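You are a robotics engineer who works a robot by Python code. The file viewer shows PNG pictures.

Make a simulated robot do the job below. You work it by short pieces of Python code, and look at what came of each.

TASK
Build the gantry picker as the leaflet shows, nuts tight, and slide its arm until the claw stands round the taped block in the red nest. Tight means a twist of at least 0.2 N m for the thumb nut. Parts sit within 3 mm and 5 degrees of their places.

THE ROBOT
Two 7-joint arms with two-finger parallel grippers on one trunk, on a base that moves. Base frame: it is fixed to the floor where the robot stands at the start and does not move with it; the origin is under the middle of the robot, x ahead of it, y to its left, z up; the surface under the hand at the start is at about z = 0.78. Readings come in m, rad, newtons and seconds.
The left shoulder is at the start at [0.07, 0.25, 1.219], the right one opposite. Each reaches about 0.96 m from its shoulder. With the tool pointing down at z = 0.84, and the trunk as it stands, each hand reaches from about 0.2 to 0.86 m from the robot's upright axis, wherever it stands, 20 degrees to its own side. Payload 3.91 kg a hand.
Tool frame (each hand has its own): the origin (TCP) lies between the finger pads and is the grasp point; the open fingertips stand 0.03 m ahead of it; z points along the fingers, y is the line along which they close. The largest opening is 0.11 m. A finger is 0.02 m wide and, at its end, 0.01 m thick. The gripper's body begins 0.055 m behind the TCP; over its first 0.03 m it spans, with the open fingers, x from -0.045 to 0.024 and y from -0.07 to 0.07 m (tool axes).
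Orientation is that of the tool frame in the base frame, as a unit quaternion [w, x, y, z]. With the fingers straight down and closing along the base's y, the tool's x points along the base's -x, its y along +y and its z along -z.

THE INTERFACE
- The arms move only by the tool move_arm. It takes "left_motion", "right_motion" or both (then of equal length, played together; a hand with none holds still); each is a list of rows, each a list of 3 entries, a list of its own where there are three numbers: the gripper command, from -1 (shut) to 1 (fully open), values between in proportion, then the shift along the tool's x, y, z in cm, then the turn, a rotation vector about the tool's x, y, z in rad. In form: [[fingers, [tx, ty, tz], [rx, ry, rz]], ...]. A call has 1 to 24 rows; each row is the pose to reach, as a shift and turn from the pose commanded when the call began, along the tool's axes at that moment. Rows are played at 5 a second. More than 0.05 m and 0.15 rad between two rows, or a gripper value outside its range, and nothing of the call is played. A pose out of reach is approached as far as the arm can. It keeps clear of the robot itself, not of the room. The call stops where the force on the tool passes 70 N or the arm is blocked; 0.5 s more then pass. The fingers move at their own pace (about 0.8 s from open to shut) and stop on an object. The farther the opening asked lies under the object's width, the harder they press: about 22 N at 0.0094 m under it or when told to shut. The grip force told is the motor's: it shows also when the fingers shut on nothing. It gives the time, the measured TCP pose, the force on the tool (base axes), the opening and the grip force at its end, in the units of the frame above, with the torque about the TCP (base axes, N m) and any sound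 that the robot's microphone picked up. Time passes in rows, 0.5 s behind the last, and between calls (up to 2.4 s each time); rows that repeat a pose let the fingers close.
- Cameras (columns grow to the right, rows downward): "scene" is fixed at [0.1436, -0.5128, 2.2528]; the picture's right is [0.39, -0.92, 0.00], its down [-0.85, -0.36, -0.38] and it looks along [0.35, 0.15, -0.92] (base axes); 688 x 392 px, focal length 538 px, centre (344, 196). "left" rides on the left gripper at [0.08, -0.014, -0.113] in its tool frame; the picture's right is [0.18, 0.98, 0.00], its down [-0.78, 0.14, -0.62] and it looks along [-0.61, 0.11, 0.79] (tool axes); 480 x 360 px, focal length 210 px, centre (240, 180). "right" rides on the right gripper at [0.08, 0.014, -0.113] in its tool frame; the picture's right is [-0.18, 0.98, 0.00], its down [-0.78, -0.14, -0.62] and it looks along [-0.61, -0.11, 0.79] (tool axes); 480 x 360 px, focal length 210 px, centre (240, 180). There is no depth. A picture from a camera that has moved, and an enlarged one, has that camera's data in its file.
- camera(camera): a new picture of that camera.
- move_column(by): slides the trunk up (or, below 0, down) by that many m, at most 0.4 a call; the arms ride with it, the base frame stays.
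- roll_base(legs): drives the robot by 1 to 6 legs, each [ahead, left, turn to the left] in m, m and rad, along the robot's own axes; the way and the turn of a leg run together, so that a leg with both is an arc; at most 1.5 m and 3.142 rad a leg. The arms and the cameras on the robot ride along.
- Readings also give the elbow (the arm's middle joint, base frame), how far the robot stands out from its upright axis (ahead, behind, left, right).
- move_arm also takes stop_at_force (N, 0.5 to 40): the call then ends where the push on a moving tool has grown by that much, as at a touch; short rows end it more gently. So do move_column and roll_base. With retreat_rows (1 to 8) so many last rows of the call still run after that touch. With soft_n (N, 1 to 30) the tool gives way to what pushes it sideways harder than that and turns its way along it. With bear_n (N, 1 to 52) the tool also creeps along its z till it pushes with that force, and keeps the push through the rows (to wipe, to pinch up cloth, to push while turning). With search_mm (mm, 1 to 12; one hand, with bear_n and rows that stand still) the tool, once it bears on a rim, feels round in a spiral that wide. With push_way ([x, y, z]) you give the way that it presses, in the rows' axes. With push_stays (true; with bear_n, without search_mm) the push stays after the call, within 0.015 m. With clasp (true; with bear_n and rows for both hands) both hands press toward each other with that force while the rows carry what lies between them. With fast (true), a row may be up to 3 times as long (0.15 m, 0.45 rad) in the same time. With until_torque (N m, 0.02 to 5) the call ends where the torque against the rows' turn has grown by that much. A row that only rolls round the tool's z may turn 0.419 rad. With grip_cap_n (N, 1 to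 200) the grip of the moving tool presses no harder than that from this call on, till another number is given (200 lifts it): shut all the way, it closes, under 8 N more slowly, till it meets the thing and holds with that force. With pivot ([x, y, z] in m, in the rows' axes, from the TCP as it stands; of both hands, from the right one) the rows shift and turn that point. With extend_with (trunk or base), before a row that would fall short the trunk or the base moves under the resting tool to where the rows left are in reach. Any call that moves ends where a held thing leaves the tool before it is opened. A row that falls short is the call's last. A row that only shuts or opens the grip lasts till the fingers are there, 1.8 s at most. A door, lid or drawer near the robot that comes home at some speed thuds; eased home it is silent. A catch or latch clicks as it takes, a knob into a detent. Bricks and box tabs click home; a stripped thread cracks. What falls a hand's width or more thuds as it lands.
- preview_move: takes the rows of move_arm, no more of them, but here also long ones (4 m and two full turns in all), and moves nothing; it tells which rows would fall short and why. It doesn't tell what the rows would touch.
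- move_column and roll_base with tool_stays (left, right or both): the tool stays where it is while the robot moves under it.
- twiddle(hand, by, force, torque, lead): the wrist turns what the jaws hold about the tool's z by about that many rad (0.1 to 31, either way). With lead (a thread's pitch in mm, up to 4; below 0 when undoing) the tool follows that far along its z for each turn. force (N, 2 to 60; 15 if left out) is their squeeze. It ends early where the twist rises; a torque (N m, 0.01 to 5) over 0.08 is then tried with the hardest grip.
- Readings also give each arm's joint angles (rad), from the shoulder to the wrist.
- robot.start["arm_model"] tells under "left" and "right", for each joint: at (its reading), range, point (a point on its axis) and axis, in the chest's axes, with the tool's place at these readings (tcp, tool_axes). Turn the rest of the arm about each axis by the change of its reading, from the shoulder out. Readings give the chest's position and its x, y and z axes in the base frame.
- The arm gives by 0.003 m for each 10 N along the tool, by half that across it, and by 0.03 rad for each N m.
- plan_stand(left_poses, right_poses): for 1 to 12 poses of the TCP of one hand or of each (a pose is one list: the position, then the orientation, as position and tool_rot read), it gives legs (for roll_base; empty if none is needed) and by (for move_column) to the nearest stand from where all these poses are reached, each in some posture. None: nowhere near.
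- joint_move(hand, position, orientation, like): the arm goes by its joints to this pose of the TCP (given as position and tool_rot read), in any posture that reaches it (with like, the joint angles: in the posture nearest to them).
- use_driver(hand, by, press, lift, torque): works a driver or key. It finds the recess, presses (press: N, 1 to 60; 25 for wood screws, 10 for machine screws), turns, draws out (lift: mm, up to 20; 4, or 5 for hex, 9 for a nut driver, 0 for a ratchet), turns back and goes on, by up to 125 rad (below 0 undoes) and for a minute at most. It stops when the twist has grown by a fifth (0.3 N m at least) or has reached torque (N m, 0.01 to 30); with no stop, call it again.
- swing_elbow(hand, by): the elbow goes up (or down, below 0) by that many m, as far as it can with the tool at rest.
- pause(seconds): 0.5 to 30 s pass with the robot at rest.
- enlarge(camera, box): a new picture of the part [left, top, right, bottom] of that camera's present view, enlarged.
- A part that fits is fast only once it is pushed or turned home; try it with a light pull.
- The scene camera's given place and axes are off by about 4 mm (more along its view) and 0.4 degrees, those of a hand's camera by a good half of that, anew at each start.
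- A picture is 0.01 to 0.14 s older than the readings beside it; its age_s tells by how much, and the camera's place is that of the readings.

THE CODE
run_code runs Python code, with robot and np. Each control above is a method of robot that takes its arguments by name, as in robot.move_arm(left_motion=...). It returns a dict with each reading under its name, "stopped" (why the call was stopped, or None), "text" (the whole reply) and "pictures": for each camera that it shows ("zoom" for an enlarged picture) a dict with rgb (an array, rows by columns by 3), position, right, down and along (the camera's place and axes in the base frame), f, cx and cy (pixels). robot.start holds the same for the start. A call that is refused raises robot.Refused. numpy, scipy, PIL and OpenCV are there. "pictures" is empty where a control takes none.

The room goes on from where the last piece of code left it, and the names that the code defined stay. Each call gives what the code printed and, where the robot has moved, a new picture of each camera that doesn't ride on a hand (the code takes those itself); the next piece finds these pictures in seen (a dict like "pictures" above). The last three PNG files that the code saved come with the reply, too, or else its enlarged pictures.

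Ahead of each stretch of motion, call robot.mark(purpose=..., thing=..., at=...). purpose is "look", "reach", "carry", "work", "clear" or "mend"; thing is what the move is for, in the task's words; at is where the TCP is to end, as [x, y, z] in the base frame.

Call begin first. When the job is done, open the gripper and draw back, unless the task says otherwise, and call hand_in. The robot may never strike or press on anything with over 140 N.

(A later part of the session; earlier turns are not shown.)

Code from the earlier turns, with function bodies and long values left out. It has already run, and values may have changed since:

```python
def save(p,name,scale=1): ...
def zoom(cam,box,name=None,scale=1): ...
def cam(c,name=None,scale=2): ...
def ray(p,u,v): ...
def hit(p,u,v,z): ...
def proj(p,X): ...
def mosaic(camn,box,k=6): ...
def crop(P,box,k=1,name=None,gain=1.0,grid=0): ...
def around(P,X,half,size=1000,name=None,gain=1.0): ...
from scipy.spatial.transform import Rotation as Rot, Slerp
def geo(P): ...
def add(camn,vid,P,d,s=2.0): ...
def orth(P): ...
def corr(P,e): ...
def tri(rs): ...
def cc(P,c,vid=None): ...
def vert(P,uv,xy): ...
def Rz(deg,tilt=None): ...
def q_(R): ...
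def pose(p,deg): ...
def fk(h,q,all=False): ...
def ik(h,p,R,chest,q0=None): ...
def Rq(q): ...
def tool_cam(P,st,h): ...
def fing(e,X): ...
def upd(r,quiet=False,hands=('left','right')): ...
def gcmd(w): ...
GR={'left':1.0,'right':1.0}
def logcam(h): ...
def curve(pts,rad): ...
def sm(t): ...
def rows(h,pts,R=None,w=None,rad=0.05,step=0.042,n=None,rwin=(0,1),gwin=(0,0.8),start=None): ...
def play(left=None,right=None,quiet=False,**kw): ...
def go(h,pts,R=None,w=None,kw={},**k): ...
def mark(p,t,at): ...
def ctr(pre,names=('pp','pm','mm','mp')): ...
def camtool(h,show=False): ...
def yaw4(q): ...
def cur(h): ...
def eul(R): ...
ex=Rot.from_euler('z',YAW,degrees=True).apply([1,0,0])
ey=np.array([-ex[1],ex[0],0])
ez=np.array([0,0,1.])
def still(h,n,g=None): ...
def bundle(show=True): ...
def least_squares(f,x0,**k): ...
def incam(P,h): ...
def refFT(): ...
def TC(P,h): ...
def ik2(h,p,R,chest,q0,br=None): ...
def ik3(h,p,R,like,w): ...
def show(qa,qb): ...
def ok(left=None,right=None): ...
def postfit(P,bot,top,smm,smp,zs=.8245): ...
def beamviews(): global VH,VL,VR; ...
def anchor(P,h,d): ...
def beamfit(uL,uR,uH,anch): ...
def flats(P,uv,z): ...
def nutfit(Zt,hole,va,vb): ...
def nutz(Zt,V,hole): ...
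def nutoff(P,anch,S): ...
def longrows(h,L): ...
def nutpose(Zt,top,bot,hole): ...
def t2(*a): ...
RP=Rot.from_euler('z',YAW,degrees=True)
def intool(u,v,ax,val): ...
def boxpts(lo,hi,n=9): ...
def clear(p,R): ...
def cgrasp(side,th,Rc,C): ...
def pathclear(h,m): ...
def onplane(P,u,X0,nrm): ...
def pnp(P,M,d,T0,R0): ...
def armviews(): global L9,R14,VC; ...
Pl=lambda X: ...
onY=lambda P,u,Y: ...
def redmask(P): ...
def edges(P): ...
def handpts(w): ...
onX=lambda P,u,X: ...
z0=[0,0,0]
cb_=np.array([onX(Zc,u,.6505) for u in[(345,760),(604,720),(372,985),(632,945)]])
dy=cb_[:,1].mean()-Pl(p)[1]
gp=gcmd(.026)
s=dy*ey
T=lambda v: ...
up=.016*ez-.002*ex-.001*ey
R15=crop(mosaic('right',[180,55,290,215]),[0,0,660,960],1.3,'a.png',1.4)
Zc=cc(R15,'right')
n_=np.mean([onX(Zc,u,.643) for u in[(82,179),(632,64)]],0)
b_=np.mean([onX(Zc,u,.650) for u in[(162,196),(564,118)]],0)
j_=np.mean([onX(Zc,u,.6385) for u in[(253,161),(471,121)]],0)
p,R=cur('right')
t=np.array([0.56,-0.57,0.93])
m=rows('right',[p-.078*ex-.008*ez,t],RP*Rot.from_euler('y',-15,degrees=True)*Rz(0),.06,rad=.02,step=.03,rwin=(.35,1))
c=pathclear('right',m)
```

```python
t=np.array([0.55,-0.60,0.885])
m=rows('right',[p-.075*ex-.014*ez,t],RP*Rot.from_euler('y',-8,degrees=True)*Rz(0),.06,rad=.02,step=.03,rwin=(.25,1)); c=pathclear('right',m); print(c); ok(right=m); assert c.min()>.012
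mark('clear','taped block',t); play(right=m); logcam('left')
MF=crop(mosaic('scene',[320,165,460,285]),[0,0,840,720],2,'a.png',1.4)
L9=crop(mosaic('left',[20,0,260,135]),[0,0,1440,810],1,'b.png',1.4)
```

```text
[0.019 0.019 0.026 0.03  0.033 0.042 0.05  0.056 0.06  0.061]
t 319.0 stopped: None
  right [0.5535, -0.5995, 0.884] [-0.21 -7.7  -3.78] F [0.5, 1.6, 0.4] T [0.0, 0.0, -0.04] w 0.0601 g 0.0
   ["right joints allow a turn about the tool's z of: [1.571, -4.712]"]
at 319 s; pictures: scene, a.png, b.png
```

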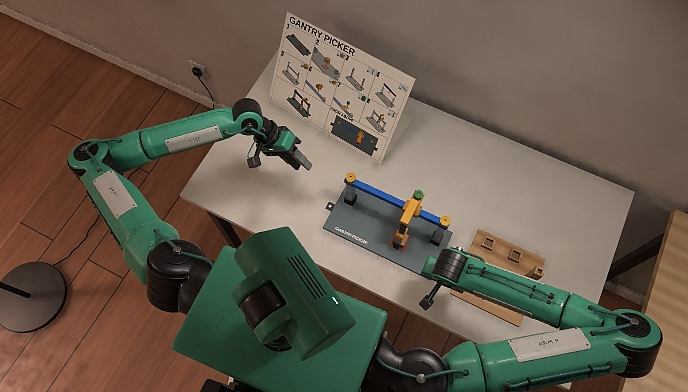

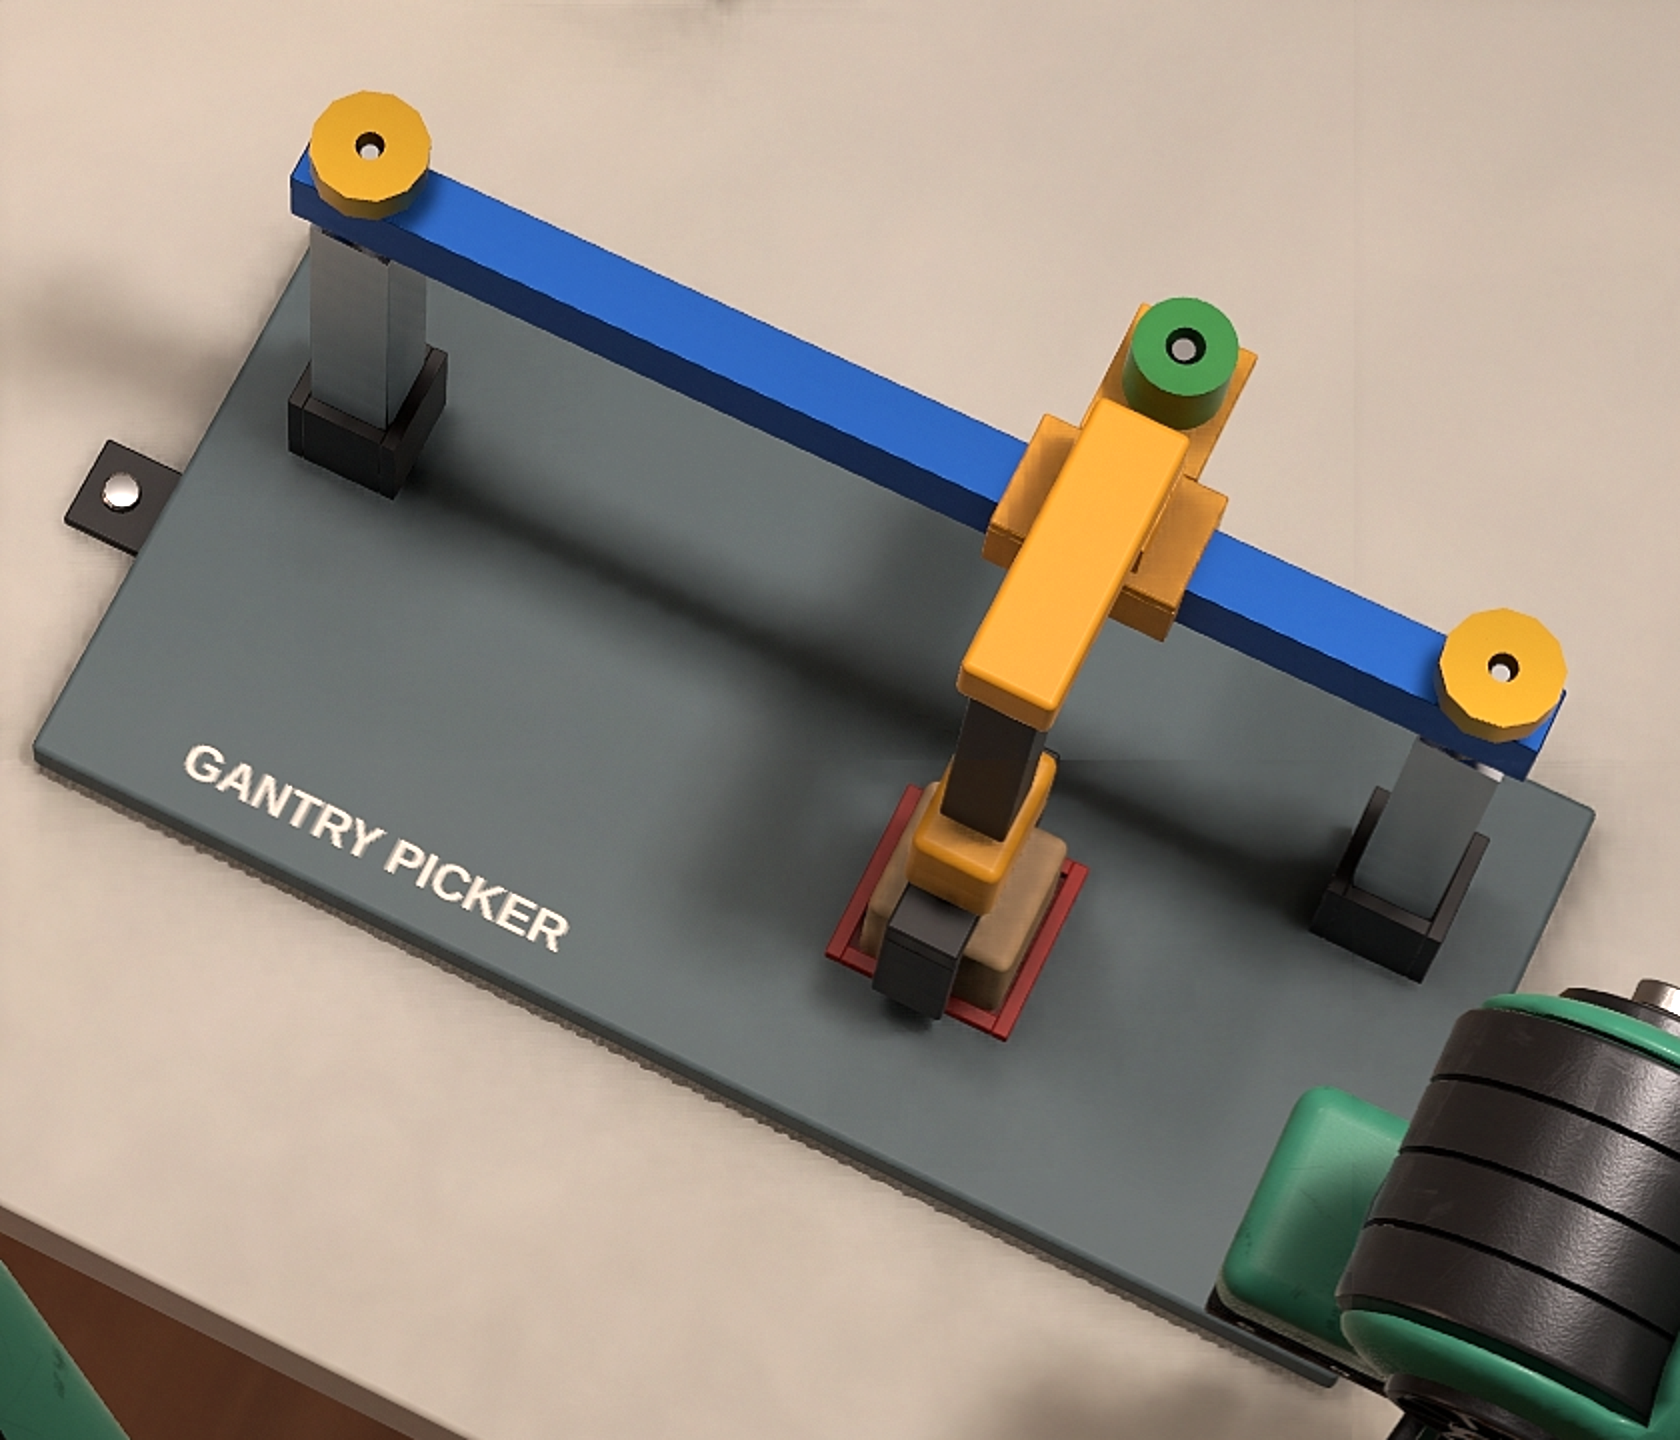

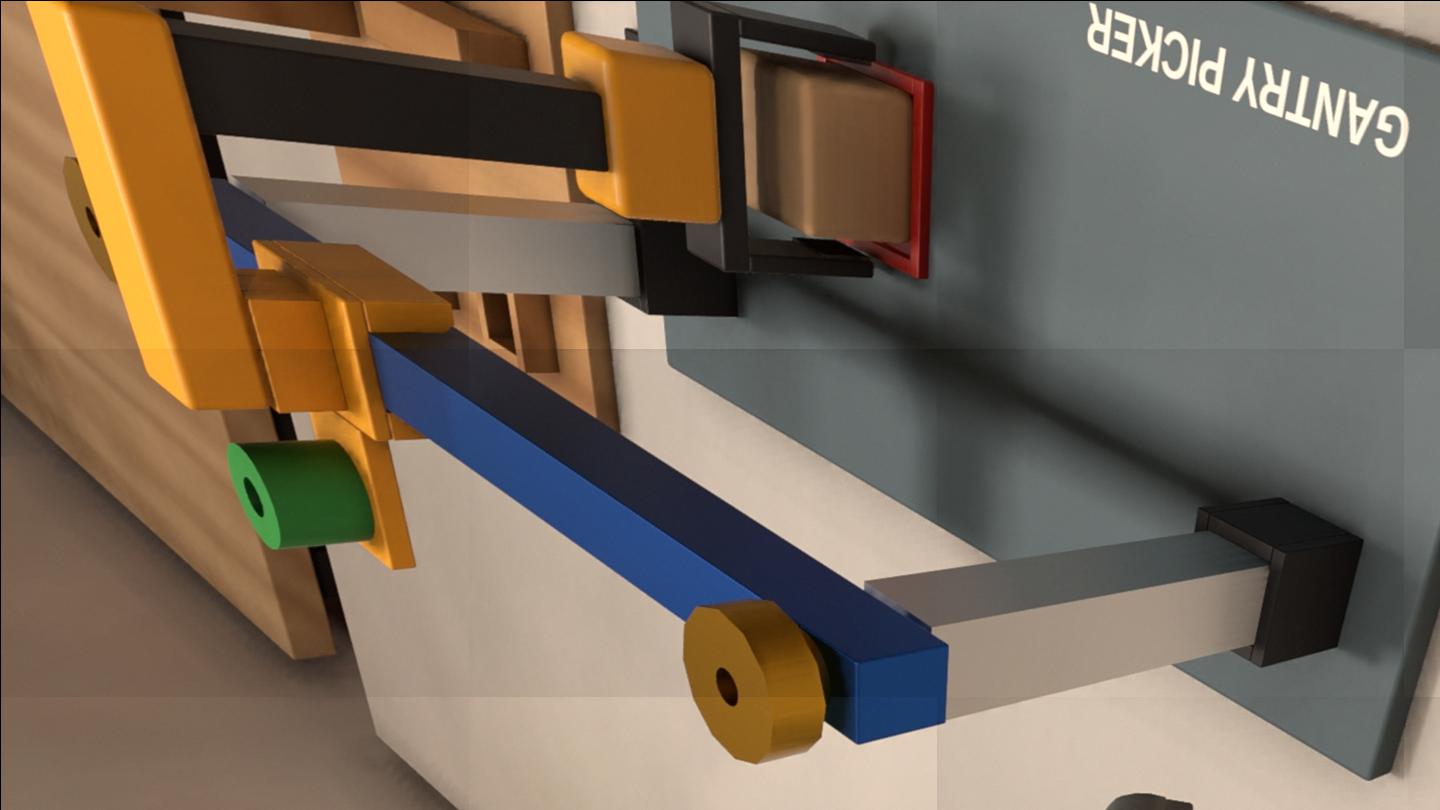

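Request:
hand_in()

```text
Handed in.
```

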